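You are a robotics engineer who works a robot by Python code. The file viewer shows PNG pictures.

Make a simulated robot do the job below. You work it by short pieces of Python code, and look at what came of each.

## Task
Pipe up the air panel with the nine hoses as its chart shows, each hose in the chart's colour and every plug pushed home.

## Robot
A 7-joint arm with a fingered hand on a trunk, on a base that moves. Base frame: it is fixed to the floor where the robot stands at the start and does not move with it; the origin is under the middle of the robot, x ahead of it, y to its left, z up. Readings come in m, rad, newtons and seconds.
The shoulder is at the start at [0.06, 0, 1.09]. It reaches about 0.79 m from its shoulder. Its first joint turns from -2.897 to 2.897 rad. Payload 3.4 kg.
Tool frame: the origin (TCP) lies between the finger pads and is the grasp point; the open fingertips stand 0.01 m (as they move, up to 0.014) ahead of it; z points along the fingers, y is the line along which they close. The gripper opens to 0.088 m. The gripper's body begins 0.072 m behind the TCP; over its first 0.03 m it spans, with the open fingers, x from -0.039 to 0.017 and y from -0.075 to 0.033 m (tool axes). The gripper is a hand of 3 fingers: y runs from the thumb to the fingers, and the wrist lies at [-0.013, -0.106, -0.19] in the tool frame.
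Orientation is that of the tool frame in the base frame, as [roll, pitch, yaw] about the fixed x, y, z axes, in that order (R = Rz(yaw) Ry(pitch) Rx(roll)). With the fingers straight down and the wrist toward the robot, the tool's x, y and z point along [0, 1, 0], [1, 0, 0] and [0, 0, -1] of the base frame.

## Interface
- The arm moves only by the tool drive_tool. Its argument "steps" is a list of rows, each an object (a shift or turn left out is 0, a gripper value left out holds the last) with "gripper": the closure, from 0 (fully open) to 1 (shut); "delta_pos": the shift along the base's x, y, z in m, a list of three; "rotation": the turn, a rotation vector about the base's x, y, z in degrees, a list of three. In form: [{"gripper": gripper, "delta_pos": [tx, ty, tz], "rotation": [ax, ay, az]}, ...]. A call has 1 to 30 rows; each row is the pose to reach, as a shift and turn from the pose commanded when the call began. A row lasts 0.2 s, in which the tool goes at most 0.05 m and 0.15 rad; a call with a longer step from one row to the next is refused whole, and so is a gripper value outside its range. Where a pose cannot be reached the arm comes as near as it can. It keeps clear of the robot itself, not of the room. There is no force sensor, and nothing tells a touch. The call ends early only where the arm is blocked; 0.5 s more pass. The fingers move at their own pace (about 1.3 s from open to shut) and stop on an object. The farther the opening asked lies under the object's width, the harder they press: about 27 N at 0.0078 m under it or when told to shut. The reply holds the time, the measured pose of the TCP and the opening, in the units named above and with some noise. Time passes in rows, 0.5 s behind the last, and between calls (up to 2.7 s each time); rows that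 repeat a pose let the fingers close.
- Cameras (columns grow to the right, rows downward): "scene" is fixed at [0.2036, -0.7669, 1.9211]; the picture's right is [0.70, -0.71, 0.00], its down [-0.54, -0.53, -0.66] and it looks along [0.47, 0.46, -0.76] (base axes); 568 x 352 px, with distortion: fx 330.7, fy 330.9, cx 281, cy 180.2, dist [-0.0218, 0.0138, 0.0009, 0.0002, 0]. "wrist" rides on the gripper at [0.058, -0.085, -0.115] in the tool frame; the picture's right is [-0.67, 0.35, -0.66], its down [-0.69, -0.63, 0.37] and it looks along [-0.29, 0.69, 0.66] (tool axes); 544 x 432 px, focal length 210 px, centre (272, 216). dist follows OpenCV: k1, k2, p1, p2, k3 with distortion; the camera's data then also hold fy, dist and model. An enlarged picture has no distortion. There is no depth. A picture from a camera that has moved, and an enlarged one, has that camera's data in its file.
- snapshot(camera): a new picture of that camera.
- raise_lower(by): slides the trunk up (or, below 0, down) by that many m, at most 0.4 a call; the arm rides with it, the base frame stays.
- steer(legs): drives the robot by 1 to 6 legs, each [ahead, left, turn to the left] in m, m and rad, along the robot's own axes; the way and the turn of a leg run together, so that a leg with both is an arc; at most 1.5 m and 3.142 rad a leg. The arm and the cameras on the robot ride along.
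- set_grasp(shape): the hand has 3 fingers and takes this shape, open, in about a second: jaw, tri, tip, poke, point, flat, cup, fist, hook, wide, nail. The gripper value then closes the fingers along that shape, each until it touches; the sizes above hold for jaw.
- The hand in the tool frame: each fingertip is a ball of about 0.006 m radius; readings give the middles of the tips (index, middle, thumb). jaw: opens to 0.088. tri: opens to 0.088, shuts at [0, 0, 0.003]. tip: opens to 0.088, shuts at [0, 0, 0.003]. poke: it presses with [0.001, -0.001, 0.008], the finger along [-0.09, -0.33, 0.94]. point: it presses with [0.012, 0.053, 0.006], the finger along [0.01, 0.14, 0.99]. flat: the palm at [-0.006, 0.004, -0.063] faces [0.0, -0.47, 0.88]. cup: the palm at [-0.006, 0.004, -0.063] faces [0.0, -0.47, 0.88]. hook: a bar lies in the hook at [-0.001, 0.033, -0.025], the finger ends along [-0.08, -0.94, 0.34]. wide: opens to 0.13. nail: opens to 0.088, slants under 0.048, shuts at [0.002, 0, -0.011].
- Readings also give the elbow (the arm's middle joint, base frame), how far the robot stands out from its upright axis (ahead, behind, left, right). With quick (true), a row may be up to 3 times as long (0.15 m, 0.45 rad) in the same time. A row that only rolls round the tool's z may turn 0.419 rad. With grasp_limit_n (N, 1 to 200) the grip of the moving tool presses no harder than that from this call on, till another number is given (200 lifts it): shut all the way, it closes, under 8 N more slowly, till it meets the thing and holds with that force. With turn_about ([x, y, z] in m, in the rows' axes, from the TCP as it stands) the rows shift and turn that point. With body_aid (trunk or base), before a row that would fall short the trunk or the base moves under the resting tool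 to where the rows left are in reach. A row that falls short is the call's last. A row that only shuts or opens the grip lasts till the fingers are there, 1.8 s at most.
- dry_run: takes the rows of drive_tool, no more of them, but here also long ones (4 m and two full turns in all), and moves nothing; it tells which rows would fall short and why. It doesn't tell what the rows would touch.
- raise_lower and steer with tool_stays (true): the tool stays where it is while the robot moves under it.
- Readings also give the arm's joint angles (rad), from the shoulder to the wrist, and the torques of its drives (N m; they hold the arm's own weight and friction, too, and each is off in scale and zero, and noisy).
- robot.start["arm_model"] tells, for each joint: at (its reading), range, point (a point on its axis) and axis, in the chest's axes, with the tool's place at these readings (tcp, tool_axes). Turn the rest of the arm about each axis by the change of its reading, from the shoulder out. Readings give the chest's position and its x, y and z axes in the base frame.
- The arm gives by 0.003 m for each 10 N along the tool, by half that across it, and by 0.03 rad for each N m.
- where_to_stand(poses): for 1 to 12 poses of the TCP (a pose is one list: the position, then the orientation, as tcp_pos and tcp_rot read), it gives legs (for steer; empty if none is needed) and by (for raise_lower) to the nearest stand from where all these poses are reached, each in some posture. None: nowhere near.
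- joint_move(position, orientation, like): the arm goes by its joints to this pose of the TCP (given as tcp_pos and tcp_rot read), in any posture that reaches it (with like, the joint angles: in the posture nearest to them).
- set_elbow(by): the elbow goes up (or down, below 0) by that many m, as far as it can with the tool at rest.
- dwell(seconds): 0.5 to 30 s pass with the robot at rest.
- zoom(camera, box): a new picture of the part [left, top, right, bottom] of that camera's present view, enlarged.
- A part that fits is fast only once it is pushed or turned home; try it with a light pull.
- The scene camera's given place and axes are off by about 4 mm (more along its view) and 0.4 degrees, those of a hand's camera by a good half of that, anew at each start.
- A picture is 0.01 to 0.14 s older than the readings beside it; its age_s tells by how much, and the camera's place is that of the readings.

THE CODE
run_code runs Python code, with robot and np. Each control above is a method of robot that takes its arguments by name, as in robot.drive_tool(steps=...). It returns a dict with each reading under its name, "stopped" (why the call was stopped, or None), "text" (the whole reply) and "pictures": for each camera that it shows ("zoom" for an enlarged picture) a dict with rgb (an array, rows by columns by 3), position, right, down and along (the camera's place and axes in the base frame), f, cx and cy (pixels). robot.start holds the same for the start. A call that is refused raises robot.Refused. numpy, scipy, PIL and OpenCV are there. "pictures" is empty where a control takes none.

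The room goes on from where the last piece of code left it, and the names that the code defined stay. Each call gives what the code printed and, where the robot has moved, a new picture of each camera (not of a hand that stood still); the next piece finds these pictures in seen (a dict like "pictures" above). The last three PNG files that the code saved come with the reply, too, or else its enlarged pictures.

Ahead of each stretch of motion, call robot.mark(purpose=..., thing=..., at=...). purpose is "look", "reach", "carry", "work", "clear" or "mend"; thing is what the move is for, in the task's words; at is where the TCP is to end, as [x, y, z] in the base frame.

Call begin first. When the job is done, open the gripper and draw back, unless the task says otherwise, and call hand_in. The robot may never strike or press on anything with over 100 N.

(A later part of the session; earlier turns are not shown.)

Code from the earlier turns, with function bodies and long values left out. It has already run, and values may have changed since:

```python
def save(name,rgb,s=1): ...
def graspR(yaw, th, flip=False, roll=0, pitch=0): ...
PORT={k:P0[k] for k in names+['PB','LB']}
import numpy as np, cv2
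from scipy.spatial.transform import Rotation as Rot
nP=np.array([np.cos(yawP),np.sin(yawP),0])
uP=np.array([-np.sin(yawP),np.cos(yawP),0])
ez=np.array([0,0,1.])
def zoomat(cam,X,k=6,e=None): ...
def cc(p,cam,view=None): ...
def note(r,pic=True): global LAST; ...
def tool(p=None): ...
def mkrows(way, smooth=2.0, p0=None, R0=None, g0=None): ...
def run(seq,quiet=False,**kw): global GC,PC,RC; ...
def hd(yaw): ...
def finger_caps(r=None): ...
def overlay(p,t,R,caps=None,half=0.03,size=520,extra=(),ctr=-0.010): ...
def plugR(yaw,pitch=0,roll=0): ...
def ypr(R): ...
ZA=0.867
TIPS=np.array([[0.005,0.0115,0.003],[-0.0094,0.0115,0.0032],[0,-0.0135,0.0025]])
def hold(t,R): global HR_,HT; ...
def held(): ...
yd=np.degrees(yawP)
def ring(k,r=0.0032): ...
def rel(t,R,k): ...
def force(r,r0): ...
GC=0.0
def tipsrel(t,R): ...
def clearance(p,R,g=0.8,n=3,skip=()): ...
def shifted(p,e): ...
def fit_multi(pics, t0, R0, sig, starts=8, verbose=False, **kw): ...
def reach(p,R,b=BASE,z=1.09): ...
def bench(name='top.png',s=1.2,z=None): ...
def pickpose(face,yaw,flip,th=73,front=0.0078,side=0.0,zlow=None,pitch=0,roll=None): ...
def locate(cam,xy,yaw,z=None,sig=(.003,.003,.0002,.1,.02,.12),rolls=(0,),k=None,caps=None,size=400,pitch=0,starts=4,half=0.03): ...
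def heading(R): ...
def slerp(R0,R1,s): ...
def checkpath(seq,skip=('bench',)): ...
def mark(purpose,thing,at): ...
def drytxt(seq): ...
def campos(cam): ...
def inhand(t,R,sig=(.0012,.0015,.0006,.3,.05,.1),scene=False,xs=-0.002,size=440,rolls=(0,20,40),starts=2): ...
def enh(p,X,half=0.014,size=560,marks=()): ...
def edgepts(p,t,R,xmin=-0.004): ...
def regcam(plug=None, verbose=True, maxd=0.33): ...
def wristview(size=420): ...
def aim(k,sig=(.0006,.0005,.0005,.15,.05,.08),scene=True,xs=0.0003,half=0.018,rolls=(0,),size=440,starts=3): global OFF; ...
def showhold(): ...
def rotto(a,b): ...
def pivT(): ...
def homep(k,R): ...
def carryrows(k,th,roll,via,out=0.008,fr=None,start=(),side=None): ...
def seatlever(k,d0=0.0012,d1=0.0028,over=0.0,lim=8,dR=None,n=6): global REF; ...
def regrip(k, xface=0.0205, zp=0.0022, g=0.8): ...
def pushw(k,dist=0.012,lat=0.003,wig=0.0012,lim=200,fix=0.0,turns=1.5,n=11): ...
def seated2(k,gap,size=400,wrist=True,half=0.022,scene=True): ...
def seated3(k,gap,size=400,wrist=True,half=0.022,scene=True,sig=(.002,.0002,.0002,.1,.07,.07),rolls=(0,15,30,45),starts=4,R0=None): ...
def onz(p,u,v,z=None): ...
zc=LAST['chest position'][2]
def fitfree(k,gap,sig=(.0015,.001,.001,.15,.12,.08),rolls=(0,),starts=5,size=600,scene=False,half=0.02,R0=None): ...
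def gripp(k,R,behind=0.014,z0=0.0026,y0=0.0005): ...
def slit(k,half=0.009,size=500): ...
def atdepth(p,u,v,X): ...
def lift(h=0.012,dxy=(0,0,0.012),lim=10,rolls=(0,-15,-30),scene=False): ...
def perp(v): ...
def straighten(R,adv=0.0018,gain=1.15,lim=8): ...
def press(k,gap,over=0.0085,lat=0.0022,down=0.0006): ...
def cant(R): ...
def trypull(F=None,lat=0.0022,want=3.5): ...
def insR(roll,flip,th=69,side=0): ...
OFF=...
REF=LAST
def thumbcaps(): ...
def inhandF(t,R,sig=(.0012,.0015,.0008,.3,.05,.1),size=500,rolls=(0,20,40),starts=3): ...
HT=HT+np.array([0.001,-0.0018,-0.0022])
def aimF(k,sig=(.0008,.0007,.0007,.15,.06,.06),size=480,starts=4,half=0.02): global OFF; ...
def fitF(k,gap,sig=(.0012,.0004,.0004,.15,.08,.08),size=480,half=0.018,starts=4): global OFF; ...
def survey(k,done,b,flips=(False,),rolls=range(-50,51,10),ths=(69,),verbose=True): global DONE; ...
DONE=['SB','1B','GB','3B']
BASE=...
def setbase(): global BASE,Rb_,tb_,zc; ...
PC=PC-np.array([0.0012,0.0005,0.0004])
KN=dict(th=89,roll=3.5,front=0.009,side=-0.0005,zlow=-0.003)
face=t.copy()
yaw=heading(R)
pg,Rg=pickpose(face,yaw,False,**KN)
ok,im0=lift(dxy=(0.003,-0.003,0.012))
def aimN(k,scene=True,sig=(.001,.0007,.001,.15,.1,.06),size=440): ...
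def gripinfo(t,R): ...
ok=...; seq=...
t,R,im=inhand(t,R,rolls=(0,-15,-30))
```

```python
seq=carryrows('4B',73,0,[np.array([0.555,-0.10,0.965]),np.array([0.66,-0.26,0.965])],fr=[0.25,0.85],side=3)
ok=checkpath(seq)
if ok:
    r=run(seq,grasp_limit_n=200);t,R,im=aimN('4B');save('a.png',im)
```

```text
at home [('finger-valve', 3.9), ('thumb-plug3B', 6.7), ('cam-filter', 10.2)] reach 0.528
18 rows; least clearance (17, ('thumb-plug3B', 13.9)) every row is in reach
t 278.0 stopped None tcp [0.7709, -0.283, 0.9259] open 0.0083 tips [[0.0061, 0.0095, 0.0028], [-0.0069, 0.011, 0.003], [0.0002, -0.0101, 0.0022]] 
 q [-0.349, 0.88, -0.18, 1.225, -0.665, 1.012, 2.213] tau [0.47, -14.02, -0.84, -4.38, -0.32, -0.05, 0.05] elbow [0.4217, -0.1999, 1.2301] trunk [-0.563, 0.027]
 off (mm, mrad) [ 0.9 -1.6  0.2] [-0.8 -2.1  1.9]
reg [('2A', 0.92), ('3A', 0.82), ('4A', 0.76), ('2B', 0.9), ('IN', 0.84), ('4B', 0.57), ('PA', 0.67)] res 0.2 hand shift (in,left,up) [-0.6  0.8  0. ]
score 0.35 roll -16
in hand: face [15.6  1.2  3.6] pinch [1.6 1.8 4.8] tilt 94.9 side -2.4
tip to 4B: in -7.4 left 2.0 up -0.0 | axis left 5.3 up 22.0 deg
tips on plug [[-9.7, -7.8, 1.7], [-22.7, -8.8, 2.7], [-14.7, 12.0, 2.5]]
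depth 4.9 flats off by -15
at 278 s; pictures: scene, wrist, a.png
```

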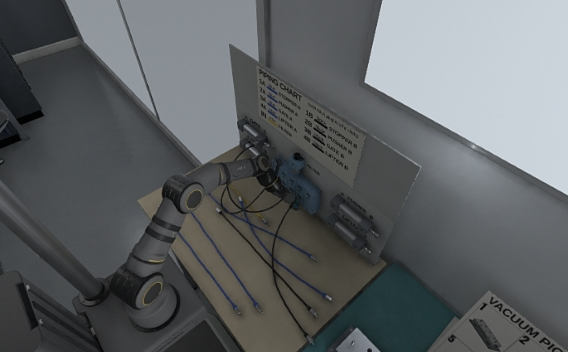

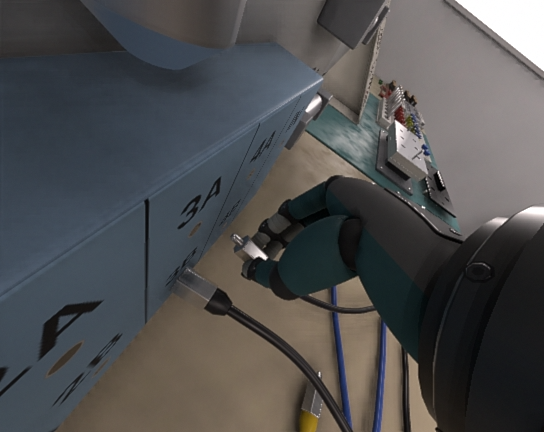

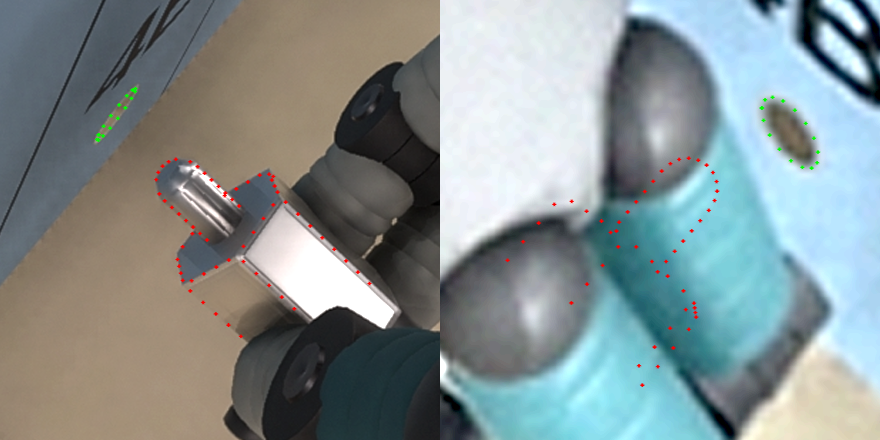

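```python
def centre(t,R,e=None):
    # slide the fit along the camera's ray until the plug lies midway between the pads
    e=OFF if e is None else e;tp,Rt=tool();T=np.array(LAST['fingertips']);ym=(T[0,1]*0.64+T[1,1]*0.36+T[2,1])/2+0.0002
    h=Rt.T@(t-e-tp);a=Rt.T@R[:,0];y0=(h-a*h[0]/a[0])[1];d=t-e-campos('wrist');d/=np.linalg.norm(d);dt=Rt.T@d
    s=(ym-y0)/(dt[1]-a[1]*dt[0]/a[0]);return t+0.8*s*d,s
def aimN(k,sig=(.001,.0007,.001,.15,.1,.06),size=440,starts=3,rolls=(0,)):
    global OFF
    t,R=held();OFF=e=regcam(plug=(t,R));t=t+e
    pw=shifted(cc(zoomat('wrist',t,4.5),'wrist'),e);ps=cc(zoomat('scene',(t+PORT[k])/2,6),'scene');caps=[(o+e,r_) for o,r_ in finger_caps()]
    for it in range(2):
        t,R,sc=fit_multi([pw],t,R,np.array(sig)*(1 if it==0 else 0.5),starts=starts if it==0 else 1,caps=caps,xmin=[-1],N=220,rolls=np.radians(rolls if it==0 else (0,)),piv=-0.014)
        t,s=centre(t,R)
    print('score %.2f roll %.0f slide %.1f'%(sc,ypr(R)[2],s*1e3));hold(t-e,R);showhold();rel(t,R,k);tipsrel(t-e,R);gripinfo(t-e,R);ex=[(ring(k,0.0034),(0,255,0))]
    return t,R,np.hstack([overlay(pw,t,R,caps,extra=ex,ctr=0.001,half=0.022,size=size),enh(ps,t+0.004*R[:,0],half=0.02,size=size,marks=ex+[(edgepts(ps,t,R,-0.008),(255,0,0))])])
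t,R,im=aimN('4B');save('a.png',im[:,:440]);bench()
save('b.png',np.hstack([slit('3B',0.012,400),enh(cc(zoomat('scene',np.array([0.48,-0.62,ZA]),4),'scene'),np.array([0.48,-0.62,ZA]),0.07,400)]))
```

```text
reg [('2A', 0.92), ('3A', 0.82), ('4A', 0.77), ('2B', 0.9), ('IN', 0.83), ('4B', 0.58), ('PA', 0.68)] res 0.1 hand shift (in,left,up) [-0.6  0.8 -0. ]
score 0.62 roll -17 slide -0.7
in hand: face [16.5 -0.5  1. ] pinch [2.5 0.1 2.1] tilt 94.5 side -2.7
tip to 4B: in -7.3 left 3.9 up 2.5 | axis left 5.7 up 21.6 deg
tips on plug [[-10.9, -9.5, -0.8], [-24.0, -10.4, 0.1], [-15.8, 10.3, -0.1]]
depth 2.3 flats off by -14
cam standoff 16.7
at 278 s; pictures: a.png, top.png, b.png
```

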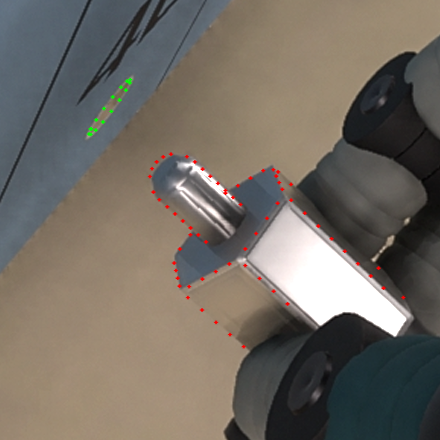

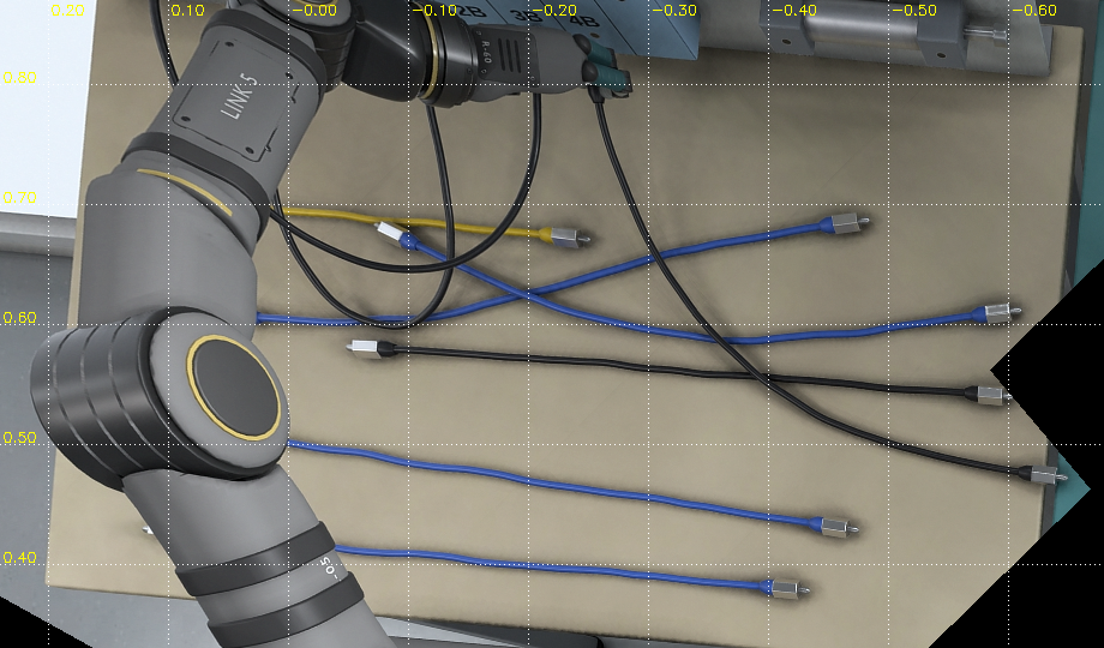

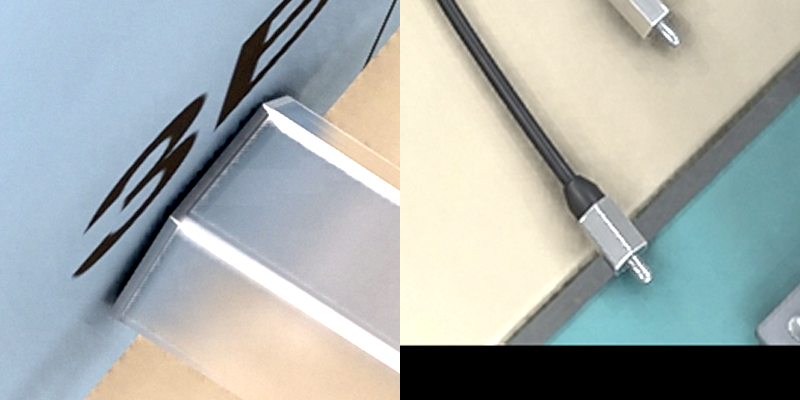

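```python
mark('work','black hose plug into 4B',homep('4B',RC))
def fitN(k,gap,sig=(.0015,.001,.001,.15,.12,.08),size=520,half=0.02,reg=True,starts=4,R0=None,rolls=(0,)):
    global OFF
    t,R=held();R=plugR(yd,0,ypr(R)[2]) if R0 is None else R0;t0=PORT[k]-R[:,0]*gap
    OFF=e=regcam(plug=(t0,R)) if reg else np.zeros(3)
    pw=shifted(cc(zoomat('wrist',t0-0.004*nP,5),'wrist'),e);caps=[(o+e,r_) for o,r_ in finger_caps()];t=t0
    for it in range(2):
        t,R,sc=fit_multi([pw],t,R,np.array(sig)*(1 if it==0 else 0.4),starts=starts if it==0 else 1,caps=caps,xmin=[-1],N=240,mask=lambda P:P[:,0]<max(gap-0.002,0.0001),rolls=np.radians(rolls if it==0 else (0,)),piv=-0.012)
        if GC>0.95: t,s=centre(t,R)
    print('score %.2f gap %.1f roll %.0f'%(sc,(PORT[k]-t)@nP*1e3,ypr(R)[2]),end=' ');rel(t,R,k);hold(t-e,R);showhold();tipsrel(t-e,R);gripinfo(t-e,R)
    return t,R,enh(pw,t0-0.004*nP,half,size,marks=[(edgepts(pw,t,R,-0.021),(255,0,0)),(ring(k,0.0037),(0,255,0))])
r=seatlever('4B',d0=0.001,d1=0.0023,over=5);print(force(r,REF))
t,R,im=fitN('4B',0.0065);save('a.png',im)
```

```text
t 280.2 stopped None tcp [0.7799, -0.2838, 0.9315] open 0.0103 tips [[0.0052, 0.0122, 0.0034], [-0.0099, 0.0102, 0.0027], [0.0013, -0.0109, 0.0022]] 
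 q [-0.333, 0.904, -0.173, 1.154, -0.649, 1.047, 2.175] tau [-0.32, -15.96, -0.92, -6.54, -0.71, -0.56, 0.08] elbow [0.4265, -0.1996, 1.2217] trunk [-0.563, 0.027]
 off (mm, mrad) [-1.  -1.  -1.4] [ 0.9  0.9 -2.1]
[2.1 1.2 3.4]
reg [('2A', 0.83), ('3A', 0.7), ('4A', 0.57)] res 0.1 hand shift (in,left,up) [-0.2  0.   1.1]
score 0.54 gap 8.6 roll -19 tip to 4B: in 1.4 left -1.7 up -0.7 | axis left -3.9 up 0.7 deg
in hand: face [13.3  2.1  8. ] pinch [-0.   0.5  4.1] tilt 73.7 side 6.7
tips on plug [[-7.9, -11.1, 2.1], [-22.7, -10.8, -1.4], [-14.6, 11.4, 2.2]]
depth 4.1 flats off by -11
at 280 s; pictures: scene, wrist, a.png
```

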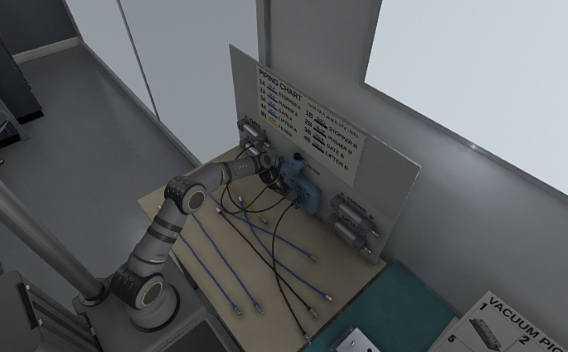

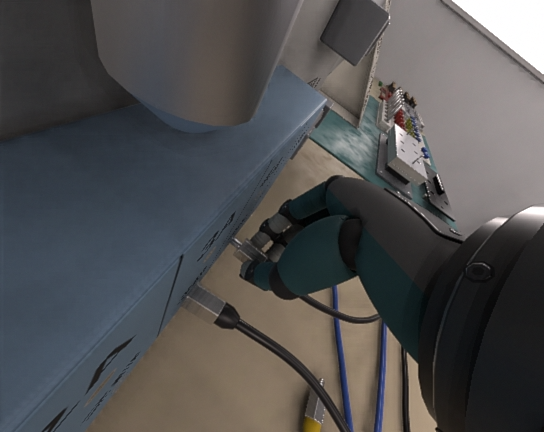

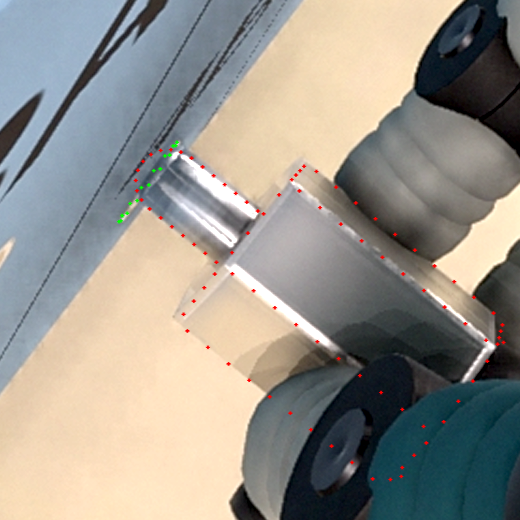

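```python
p0=PC.copy();c=-0.0012*uP-0.0018*ez
r=run([(p0+c*0.7,RC,1.0),(p0+c+0.0012*nP,RC,1.0),(p0+c+0.003*nP,RC,1.0)],grasp_limit_n=14);print(force(r,REF))
t,R,im=fitN('4B',0.0062);save('a.png',im)
```

```text
t 281.2 stopped None tcp [0.7831, -0.2857, 0.9326] open 0.0099 tips [[0.0049, 0.0112, 0.0029], [-0.0092, 0.0102, 0.0038], [0.0001, -0.0101, 0.0018]] 
 q [-0.328, 0.918, -0.173, 1.133, -0.646, 1.051, 2.166] tau [0.02, -15.66, -1.08, -7.56, -0.92, -1.16, 0.19] elbow [0.4276, -0.2009, 1.2217] trunk [-0.563, 0.027]
 off (mm, mrad) [-1.9 -0.9  0.5] [-0.5  1.2  1.2]
[6.1 0.8 2.2]
reg [('2A', 0.73)] res 0.0 hand shift (in,left,up) [0.2 0.6 0.1]
score 0.49 gap 6.3 roll -20 tip to 4B: in 3.7 left -0.1 up -0.1 | axis left 1.6 up 4.5 deg
in hand: face [13.5  0.9  7.1] pinch [-0.2  0.5  4.1] tilt 77.6 side 1.5
tips on plug [[-9.0, -10.5, 2.2], [-22.6, -9.9, -1.7], [-14.5, 10.6, 2.3]]
depth 4.1 flats off by -10
at 281 s; pictures: scene, wrist, a.png
```

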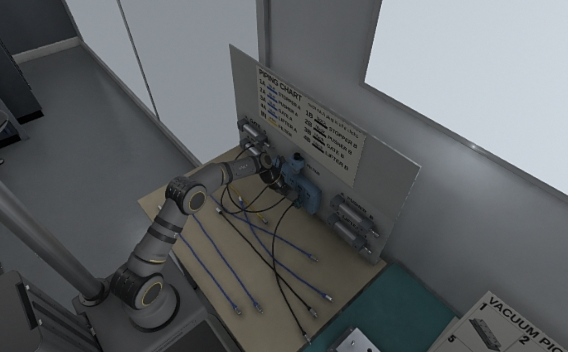

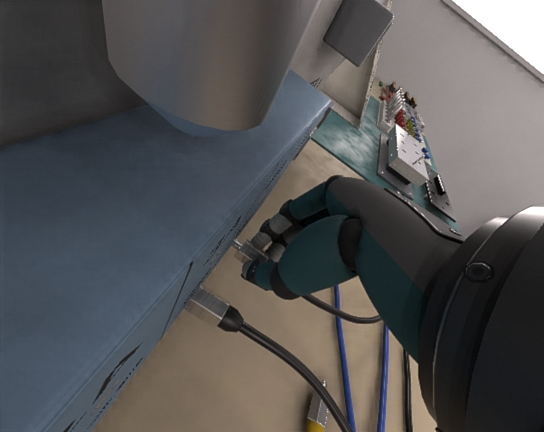

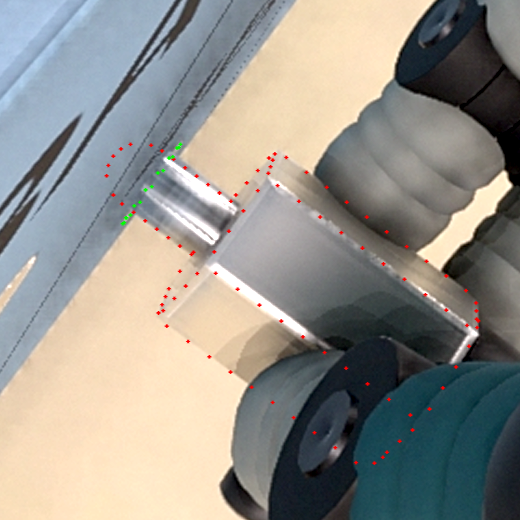

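```python
def stage(d,lat,lim,extra=np.zeros(3),hold_=1):
    y=perp(-RC[:,1]);p0=PC.copy();n=int(np.ceil(d/0.0024))
    seq=[(p0+f*(d*nP+lat*y)+min(1,2*f)*extra,RC,1.0) for f in np.linspace(0,1,n+1)[1:]]
    r=run(seq+[seq[-1]]*hold_,grasp_limit_n=lim,quiet=True);print('force',force(r,REF),r['fingertips']);return r
r=stage(0.006,0.002,24)
t,R,im=fitN('4B',0.003,reg=False);save('a.png',im)
```

```text
off (mm, mrad) [-0.6 -1.3  2.9] [-3.4 -5.4 -1.6]
force [ 6.3  3.3 -4.9] [[0.0053, 0.0095, 0.0018], [-0.0091, 0.0108, 0.004], [-0.0027, -0.0096, 0.0022]]
score 0.54 gap 4.1 roll -16 tip to 4B: in 5.9 left -0.4 up -1.3 | axis left -2.4 up -0.7 deg
in hand: face [7.9 1.1 8.2] pinch [-5.3 -0.2  3.9] tilt 71.9 side 5.3
tips on plug [[-3.7, -8.7, 5.3], [-16.5, -11.2, -1.2], [-12.9, 9.6, 2.4]]
depth 5.6 flats off by -14
at 282 s; pictures: scene, wrist, a.png
```

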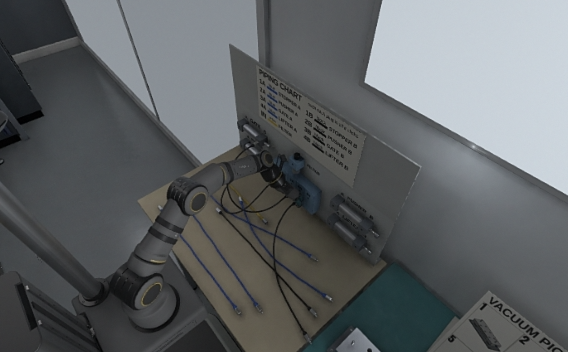

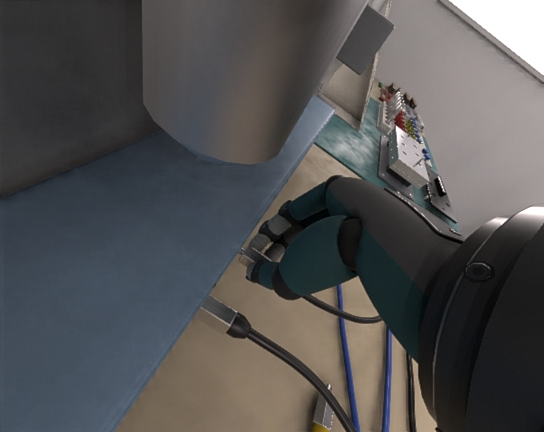

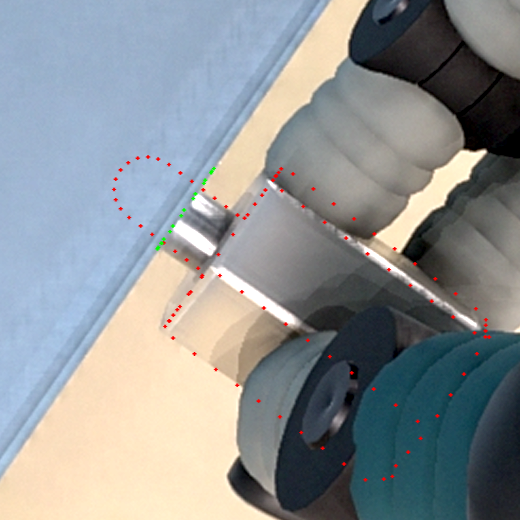

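```python
def reopen(k,gap,R1=None,behind=0.015,z0=0.0018,g=0.77,off=np.zeros(3)):
    tp,Rt=tool();pa=(tp+np.array(LAST['tcp_pos']))/2;R1=RC if R1 is None else R1
    p1=PORT[k]-nP*(gap+behind)-R1@np.array([0,0.0005,z0])-BIAS+off;d=p1-pa;print('shift',(np.array([d@nP,d@uP,d[2]])*1e3).round(1))
    pu=(pa+PC)/2-0.002*nP;n=max(2,int(np.ceil(np.linalg.norm(Rot.from_matrix(R1@RC.T).as_rotvec())/0.12)))
    seq=[(pu,RC,g)]+[(pu+(p1-pu)*f,slerp(RC,R1,f),g) for f in np.linspace(0,1,n+1)[1:]]
    r=run(seq,grasp_limit_n=200,quiet=True);return r
BIAS=np.array([0.0006,-0.0006,0.0004])
mark('mend','black hose plug in 4B',PC-0.01*nP)
R1=Rot.from_rotvec(nP*np.radians(2)).as_matrix()@insR(0,False,72);print(clearance(gripp('4B',R1,0.008),R1))
r=reopen('4B',0.004,R1);REF=LAST
t,R,im=fitN('4B',0.004,R0=plugR(yd,0,-16));save('a.png',im)
```

```text
[('finger-valve', -1.9), ('cam-filter', 3.1), ('thumb-valve', 3.5)]
shift [-6.2  0.9 -3.6]
 off (mm, mrad) [ 1.2 -1.1  0.2] [-3.1 -0.   2.4]
reg [] res 0.0 hand shift (in,left,up) [0. 0. 0.]
score 0.58 gap 3.5 roll -13 tip to 4B: in 6.5 left -0.5 up 0.1 | axis left -0.0 up 5.1 deg
in hand: face [13.9  0.6  6.9] pinch [0.3 0.6 3.8] tilt 77.1 side 0.0
tips on plug [[-9.2, -17.8, -0.2], [-23.5, -16.7, -3.2], [-15.3, 16.9, 2.5]]
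depth 3.8 flats off by -15
at 284 s; pictures: scene, wrist, a.png
```

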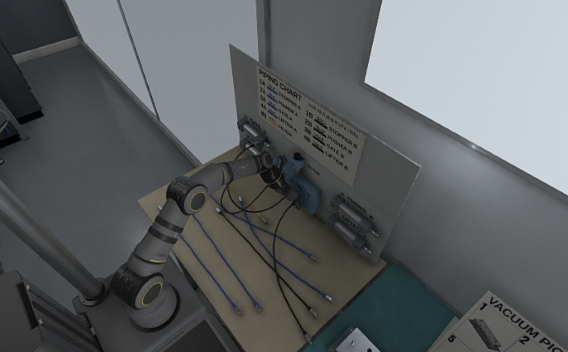

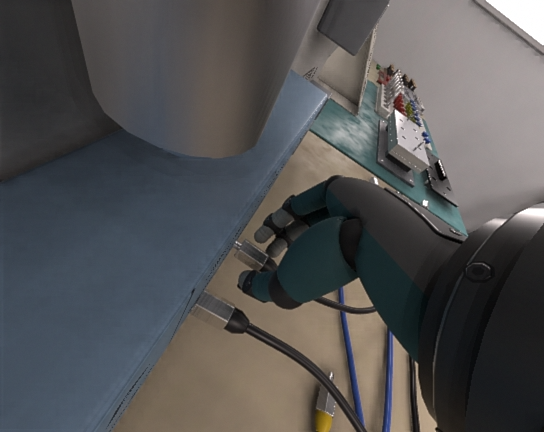

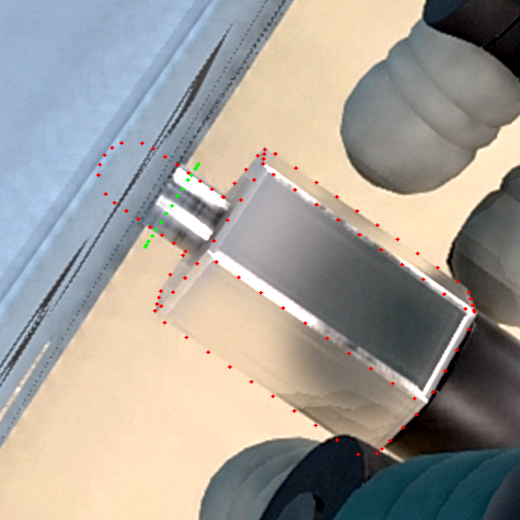

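```python
def regrab(k,t,R,dz=0.0,lim=20,gain=1.1):
    # lean the open hand with the plug, close, and turn both about the port until the plug is square to the panel
    a=R[:,0];Q=rotto(nP,a);pv=np.array([0,0.0005,0.002]);R1=Q@RC;p1=PC+RC@pv-R1@pv+dz*perp(RC[:,2]);c=PORT[k]+0.003*nP
    Qi=Rot.from_rotvec(-Rot.from_matrix(Q).as_rotvec()).as_matrix();p2=c+Qi@(p1-c);p2=p1+(p2-p1)*gain;R2=Qi@R1
    r=run([(p1,R1,GC),(p1,R1,1.0),((p1+p2)/2,slerp(R1,R2,0.5),1.0),(p2,R2,1.0)],grasp_limit_n=lim,quiet=True);print('force',force(r,REF));return r
r=regrab('4B',t,R,dz=0.001,gain=1.25)
t,R,im=fitN('4B',0.004,R0=plugR(yd,0,-14),reg=False);save('a.png',im)
```

```text
off (mm, mrad) [-1.7 -1.8 -0.6] [ 0.9  2.5 -2.8]
force [3.7 3.1 0. ]
score 0.62 gap 4.7 roll -22 tip to 4B: in 5.3 left 1.1 up 0.7 | axis left 2.6 up -2.7 deg
in hand: face [15.9 -1.7  6.3] pinch [ 2.8 -1.   1.4] tilt 69.4 side -2.7
tips on plug [[-9.0, -10.0, -0.9], [-25.6, -9.5, -6.7], [-16.0, 10.3, -0.8]]
depth 0.3 flats off by -6
at 286 s; pictures: scene, wrist, a.png
```

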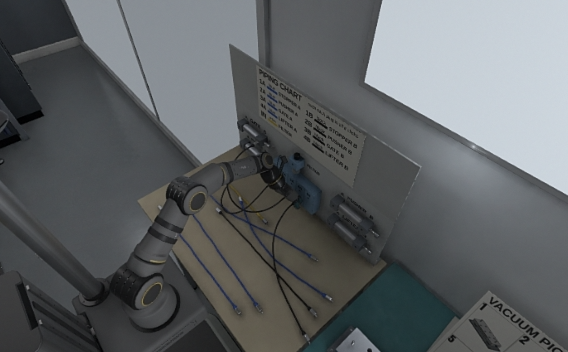

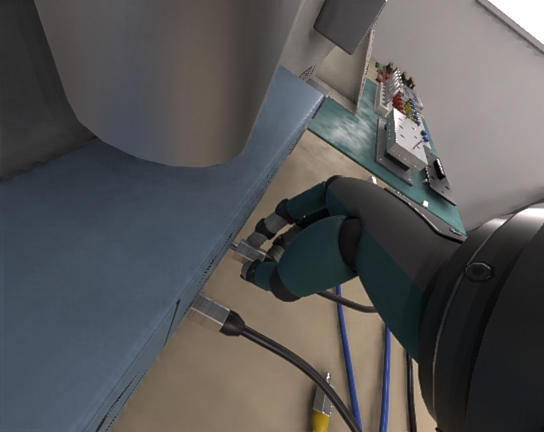

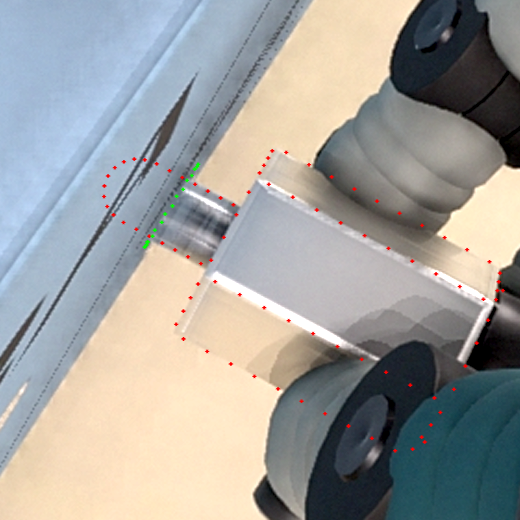

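```python
mark('work','black hose plug into 4B',PC+0.005*nP)
r=stage(0.0105,0.002,200,extra=-0.0004*ez)
t,R,im=fitN('4B',0.001,reg=False);save('a.png',im)
```

```text
off (mm, mrad) [-2.8 -2.9 -1.3] [ 0.2  2.7 -6.3]
force [11.   4.4  0.1] [[0.0045, 0.0098, 0.0023], [-0.0105, 0.0088, 0.0034], [-0.0028, -0.0106, 0.0011]]
score 0.16 gap 1.7 roll -18 tip to 4B: in 8.2 left 0.6 up -0.9 | axis left 0.9 up -4.2 deg
in hand: face [ 9.6 -0.6  4.6] pinch [-3.4 -0.3 -0.6] tilt 67.9 side -1.1
tips on plug [[-5.8, -10.3, -0.1], [-19.2, -8.8, -6.7], [-12.6, 10.3, -1.0]]
depth 0.8 flats off by -10
at 287 s; pictures: scene, wrist, a.png
```

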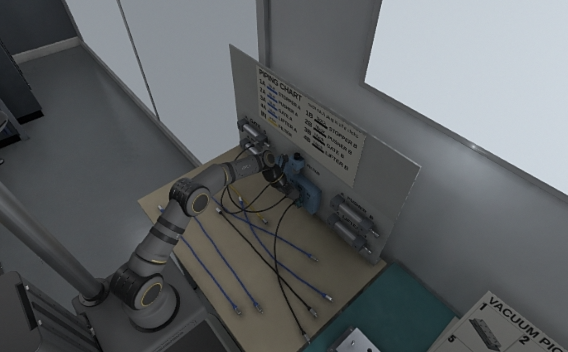

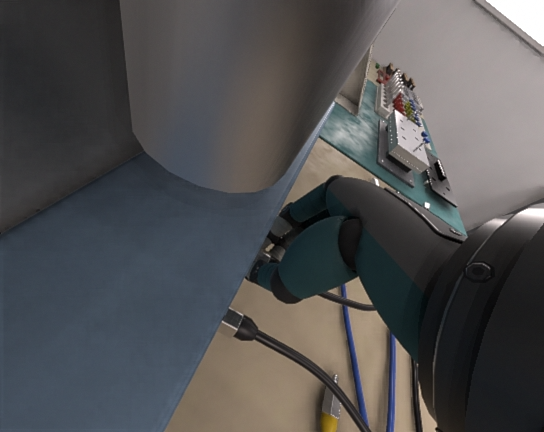

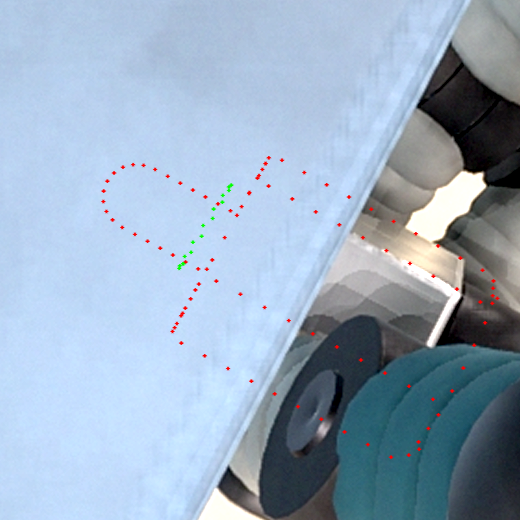

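```python
print(clearance(tool()[0]+0.002*nP,RC,0.85,5))
r=stage(0.0035,0.0003,200)
r=trypull(lat=0.003,want=5)
def rearfit(k,gap=0.0003,size=500,roll=None):
    t,R=held();R0=plugR(yd,0,ypr(R)[2] if roll is None else roll);pw=cc(zoomat('wrist',PORT[k]-0.012*nP,5),'wrist');caps=finger_caps()
    d=PORT[k]-pw['position'];print('standoff %.1f'%(d@nP*1e3),end=' ')
    t,R,sc=fit_multi([pw],PORT[k]-gap*nP,R0,(.002,.0006,.0006,.1,.04,.04),starts=3,caps=caps,xmin=[-1],N=220,mask=lambda P:P[:,0]<(-0.008 if d@nP<0 else 0.0001),piv=0.0)
    print('score %.2f gap %.1f roll %.0f'%(sc,(PORT[k]-t)@nP*1e3,ypr(R)[2]),end=' ');rel(t,R,k);tipsrel(t,R)
    return enh(pw,PORT[k]-0.008*nP,0.02,size,marks=[(edgepts(pw,t,R,-0.021),(255,0,0)),(ring(k,0.0037),(0,255,0))])
save('a.png',rearfit('4B'))
```

```text
[('finger-valve', -0.8), ('cam-filter', 3.2), ('thumb-valve', 4.7), ('thumb-plug3B', 9.9), ('stalk-filter', 9.9)]
 off (mm, mrad) [-5.7 -3.1  0.2] [ 1.   8.5 -6.7]
force [17.7  4.7  2.4] [[0.0045, 0.0098, 0.0023], [-0.0105, 0.0088, 0.0034], [-0.0028, -0.0106, 0.0011]]
 off (mm, mrad) [ 1.7 -1.4 -0.9] [2.8 0.  0.7]
pull [-0.5  0.6  2.2]
standoff -3.8 score 0.68 gap -0.6 roll -20 tip to 4B: in 10.6 left -0.0 up -0.1 | axis left 1.0 up -1.6 deg
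tips on plug [[-10.3, -10.3, -0.0], [-22.0, -9.6, -4.8], [-14.9, 9.9, -0.6]]
at 289 s; pictures: scene, wrist, a.png
```

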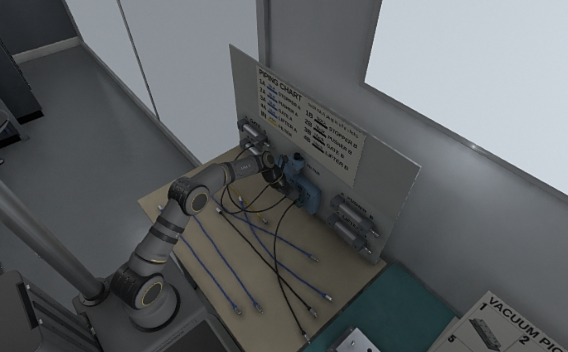

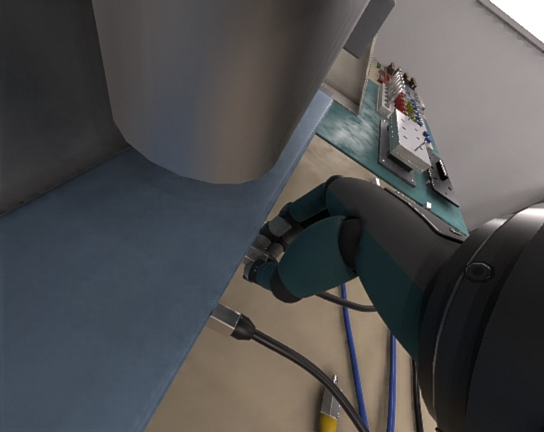

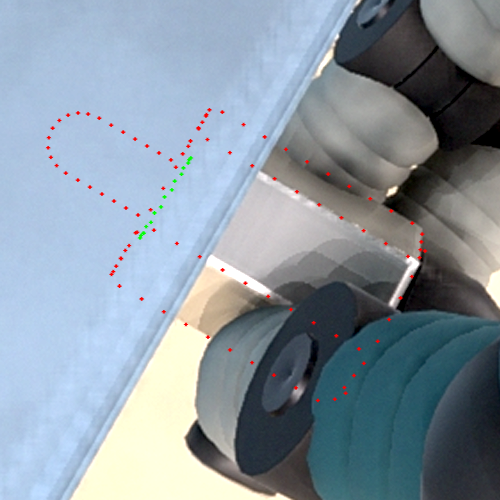

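```python
r=run([(PC-0.002*nP,RC,1.0)],quiet=True);print('pull',force(r,REF))
def letgo(k,g=0.77,stand=0.005):
    d=(PORT[k]-campos('wrist'))@nP;back=max(0.002,stand-d);p1=PC+0.0015*nP;p2=PC-back*nP-0.012*RC[:,2]*0-0.012*perp(RC[:,2])
    mark('clear','plug in '+k,p2)
    return run([(p1,RC,g),((p1+p2)/2,RC,g),(p2,RC,g)],quiet=True)
r=letgo('4B');OFF=np.zeros(3);i1=slit('4B',0.012,450);i2=slit('3B',0.012,450);DONE.append('4B')
t,R,im=locate('scene',np.array([0.474,-0.63]),-100,rolls=(0,15,30,45),size=450,half=0.04,sig=(.004,.004,.0005,.1,.08,.12))
save('a.png',np.hstack([i1,i2,im]))
```

```text
off (mm, mrad) [ 2.3 -1.1 -0.8] [ 2.3 -2.3  0.3]
pull [-5.4  1.1  2.9]
 off (mm, mrad) [ 0.6  0.5 -0.2] [ 2.5 -0.1  0.6]
cam standoff 6.5
cam standoff 6.5
scene face [ 0.4677 -0.6303  0.8675] ypr [-104.     8.8   40.3] score 0.65
at 291 s; pictures: scene, wrist, a.png
```

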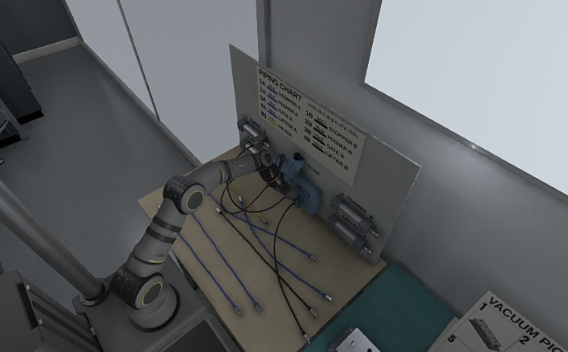

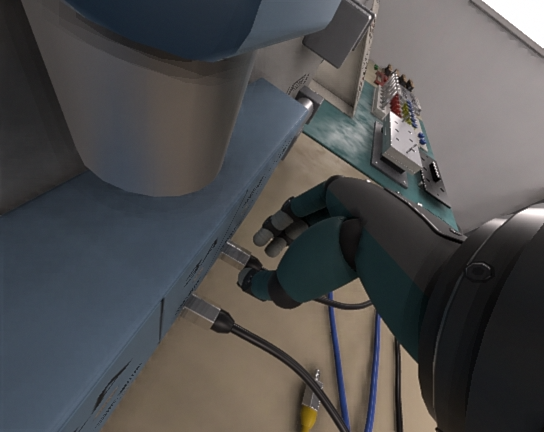

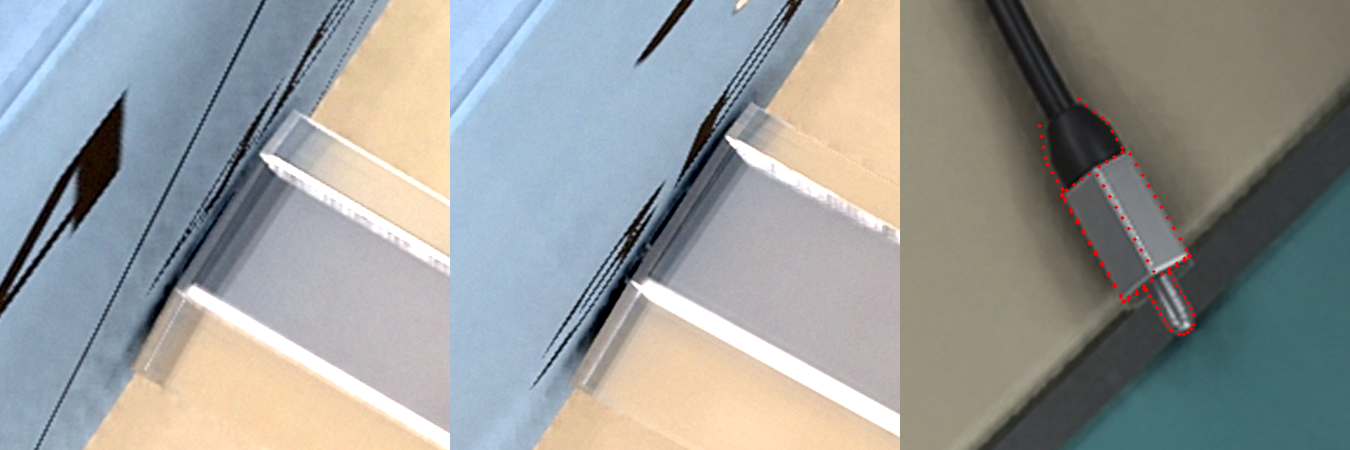

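```python
def gripin(t,R,flip,th,droll=0,behind=0.0145,z0=0.0026,y0=0.0003,roll=None):
    # hand pose square to the flats of a plug that lies at (t,R)
    yw,pt,ro=ypr(R);ro=(ro%60)-30+droll if roll is None else roll
    Rg=graspR(yw,th,flip,ro,pt);pg=t-behind*R[:,0]-Rg@np.array([0,y0,z0]);print('hand roll %.0f tip heights'%ro,((TIPS@Rg.T+pg)[:,2]*1e3-860.7).round(1));return pg,Rg
face=t+0.001*ez;Rp=R.copy();pg,Rg=gripin(face,Rp,False,76);print(reach(pg,Rg,BASE,zc))
way=[dict(p=PC+np.array([-0.03,0,0.025]),v=0.025),dict(p=np.array([0.64,-0.44,1.0]),R=slerp(RC,Rg,0.5)),dict(p=pg+np.array([0.01,0.015,0.075]),R=Rg),dict(p=pg+0.035*ez,v=0.02)]
seq=mkrows(way);ok=checkpath(seq);print(drytxt(mkrows(way+[dict(p=pg)])))
def locate2(t,R,sig=(.002,.002,.0015,.2,.08,.08),size=420,scene=True,rolls=(0,),flip=False):
    c=t-0.01*R[:,0];pw=cc(zoomat('wrist',c,4.5),'wrist');ps=cc(zoomat('scene',c,6),'scene');caps=finger_caps()
    t,R,sc=fit_multi([pw,ps] if scene else [pw],t,R,sig,starts=4,caps=caps,xmin=[-1,-1],N=220,rolls=np.radians(rolls),piv=-0.01);print('face',t,ypr(R),'score %.2f'%sc)
    return t,R,np.hstack([overlay(pw,t,R,caps,size=size),overlay(ps,t,R,size=size)])
if ok:
    mark('reach','black hose, plug for LIFTER B',pg);r=run(seq)
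    t,R,im=locate2(face,Rp,scene=False,sig=(.002,.002,.0007,.2,.08,.08));save('a.png',im)
```

```text
hand roll 10 tip heights [ 8.1  6.7 12.6]
0.49359724104745273
19 rows; least clearance (0, ('cam-filter', 8.7)) every row is in reach
every row is in reach
t 295.3 stopped None tcp [0.4726, -0.6182, 0.9086] open 0.0218 tips [[0.0043, 0.0159, 0.0023], [-0.0091, 0.0162, 0.0027], [0.0004, -0.0167, 0.0016]] 
 q [0.424, 0.867, -0.464, 1.297, 0.024, 1.391, 2.555] tau [0.43, -11.86, -2.3, -3.94, -0.24, 0.11, -0.02] elbow [0.3887, -0.3713, 1.2366] trunk [-0.563, 0.027]
 off (mm, mrad) [ 0.6 -2.   0.1] [ 0.4  3.1 -2.9]
face [ 0.4674 -0.6322  0.868 ] [-107.5    1.7   44.2] score 0.58
at 295 s; pictures: scene, wrist, a.png
```

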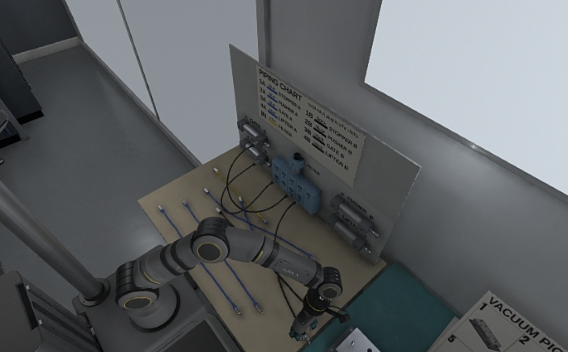

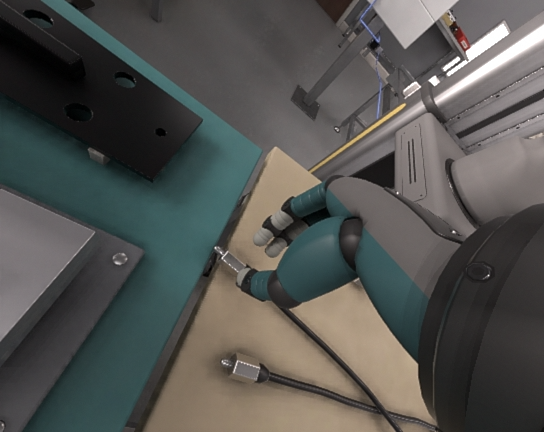

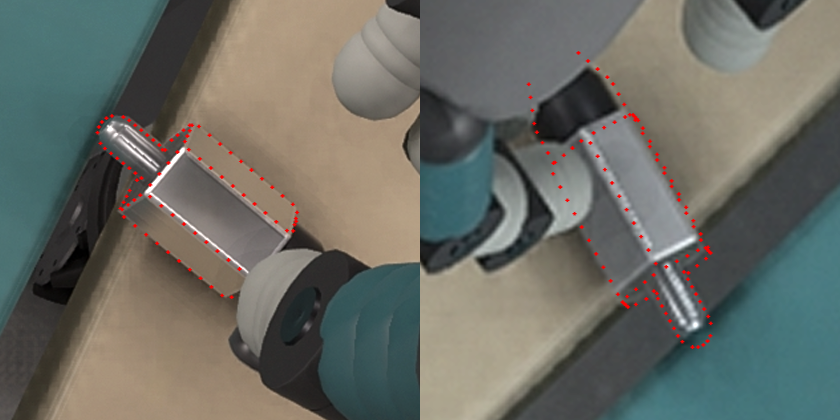

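```python
face=np.array([0.4675,-0.6313,0.8685]);yaw=-106.5
kw=dict(th=85,roll=5,front=0.0085,side=-0.0003,zlow=-0.0036)
pg,Rg=pickpose(face,yaw,False,**kw);print(((TIPS@Rg.T+pg)[:,2]*1e3-860.7).round(1))
pgc=pg-np.array([0.0003,-0.001,0])
seq=mkrows([dict(p=pgc+0.02*ez,R=Rg,v=0.02),dict(p=pgc,v=0.008)],1.3,g0=0.76);print(drytxt(seq))
r=run(seq+[(pgc,Rg,1.0)],grasp_limit_n=10)
t,R,im0=inhand(face,plugR(yaw,0,-16),rolls=(0,-12,12));tipsrel(t,R);gripinfo(t,R)
mark('carry','black hose, plug for LIFTER B',PORT['LB']-0.03*nP)
ok,im=lift(dxy=(0.004,0.004,0.012),rolls=(0,-10),scene=False);save('a.png',np.hstack([im0[:,:440],im]))
```

```text
[5.6 4.2 7.9]
every row is in reach
t 297.8 stopped None tcp [0.472, -0.618, 0.871] open 0.0131 tips [[0.0052, 0.0108, 0.0031], [-0.0089, 0.0112, 0.0017], [-0.0007, -0.0114, 0.0017]] 
 q [0.438, 1.023, -0.456, 1.18, 0.028, 1.44, 2.583] tau [0.03, -12.83, -2.25, -3.35, -0.22, 0.2, 0.02] elbow [0.4058, -0.3819, 1.1981] trunk [-0.563, 0.027]
 off (mm, mrad) [ 1.2 -1.8  0.1] [0.8 1.6 3. ]
score 0.54 [ 0.4666 -0.6325  0.8685] [-107.6   -0.9  -17.1]
in hand: face [14.5  0.2  2.7] pinch [ 0.5 -0.1  1.8] tilt 86.0 side 1.2
tips on plug [[-9.0, -10.7, -1.9], [-23.1, -11.4, -1.6], [-15.4, 11.2, 0.9]]
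depth 1.7 flats off by -8
 off (mm, mrad) [ 1.4 -2.9 -0.7] [0.1 2.1 4.4]
open 0.0115 [[0.0052, 0.0108, 0.0031], [-0.0095, 0.0112, 0.0025], [-0.0007, -0.0114, 0.0017]]
score 0.57 [ 0.471  -0.6295  0.8916] [-108.3   -1.3  -16.5]
in hand: face [14.3  0.1  2.8] pinch [ 0.3 -0.3  1.9] tilt 86.5 side 1.9
tips on plug [[-8.7, -10.9, -1.8], [-23.4, -11.7, -2.2], [-15.4, 11.0, 1.1]]
depth 1.9 flats off by -9
at 299 s; pictures: scene, wrist, a.png
```

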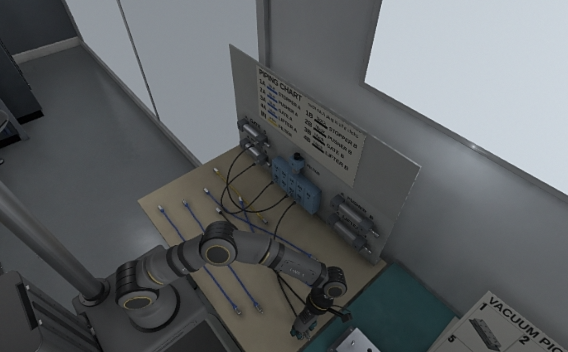

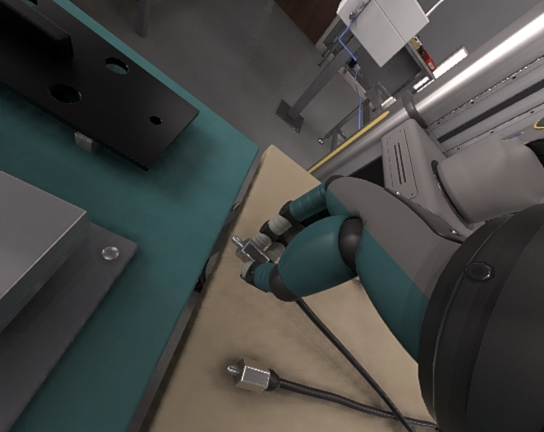

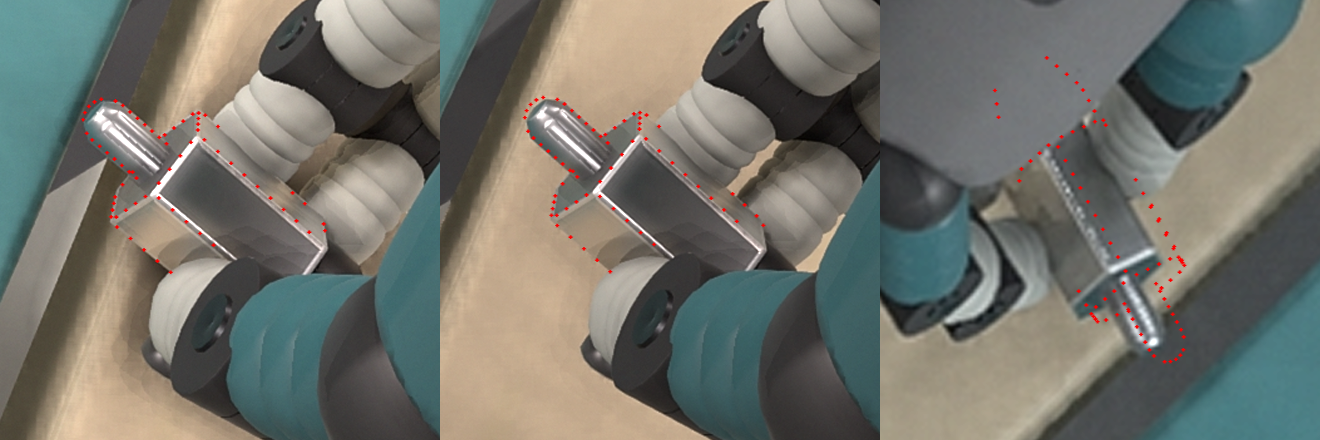

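```python
seq=carryrows('LB',73,9,[np.array([0.54,-0.60,0.95]),np.array([0.66,-0.565,0.965])],fr=[0.3,0.85])
ok=checkpath(seq)
if ok:
    r=run(seq,grasp_limit_n=16);t,R,im=aimN('LB');save('a.png',im)
```

```text
at home [('finger-LB', 5.9), ('thumb-LB', 9.7), ('thumb-Lbarrel', 12.7)] reach 0.551
18 rows; least clearance (17, ('cam-Pbarrel', 17.1)) every row is in reach
t 303.4 stopped None tcp [0.7476, -0.5589, 0.9419] open 0.0111 tips [[0.004, 0.0095, 0.0029], [-0.0088, 0.0095, 0.0024], [-0.0007, -0.0114, 0.0017]] 
 q [0.281, 0.929, -0.145, 1.035, -0.36, 0.785, 1.524] tau [-0.07, -13.92, -0.82, -5.21, -0.18, -0.39, 0.04] elbow [0.415, -0.3364, 1.2184] trunk [-0.563, 0.027]
 off (mm, mrad) [ 0.8 -1.6  0.6] [-2.2  0.4 -2.7]
reg [('PB', 0.71), ('LB', 0.6)] res 0.0 hand shift (in,left,up) [-1.   1.2 -0.5]
score 0.63 roll -14 slide -0.3
in hand: face [14.5 -0.7  1.2] pinch [ 0.5 -0.7  1.7] tilt 92.2 side -0.1
tip to LB: in -8.7 left 0.3 up 3.3 | axis left -1.2 up 19.3 deg
tips on plug [[-10.6, -9.9, -3.0], [-23.4, -10.0, -2.0], [-15.2, 10.5, 1.8]]
depth 1.7 flats off by -7
at 303 s; pictures: scene, wrist, a.png
```

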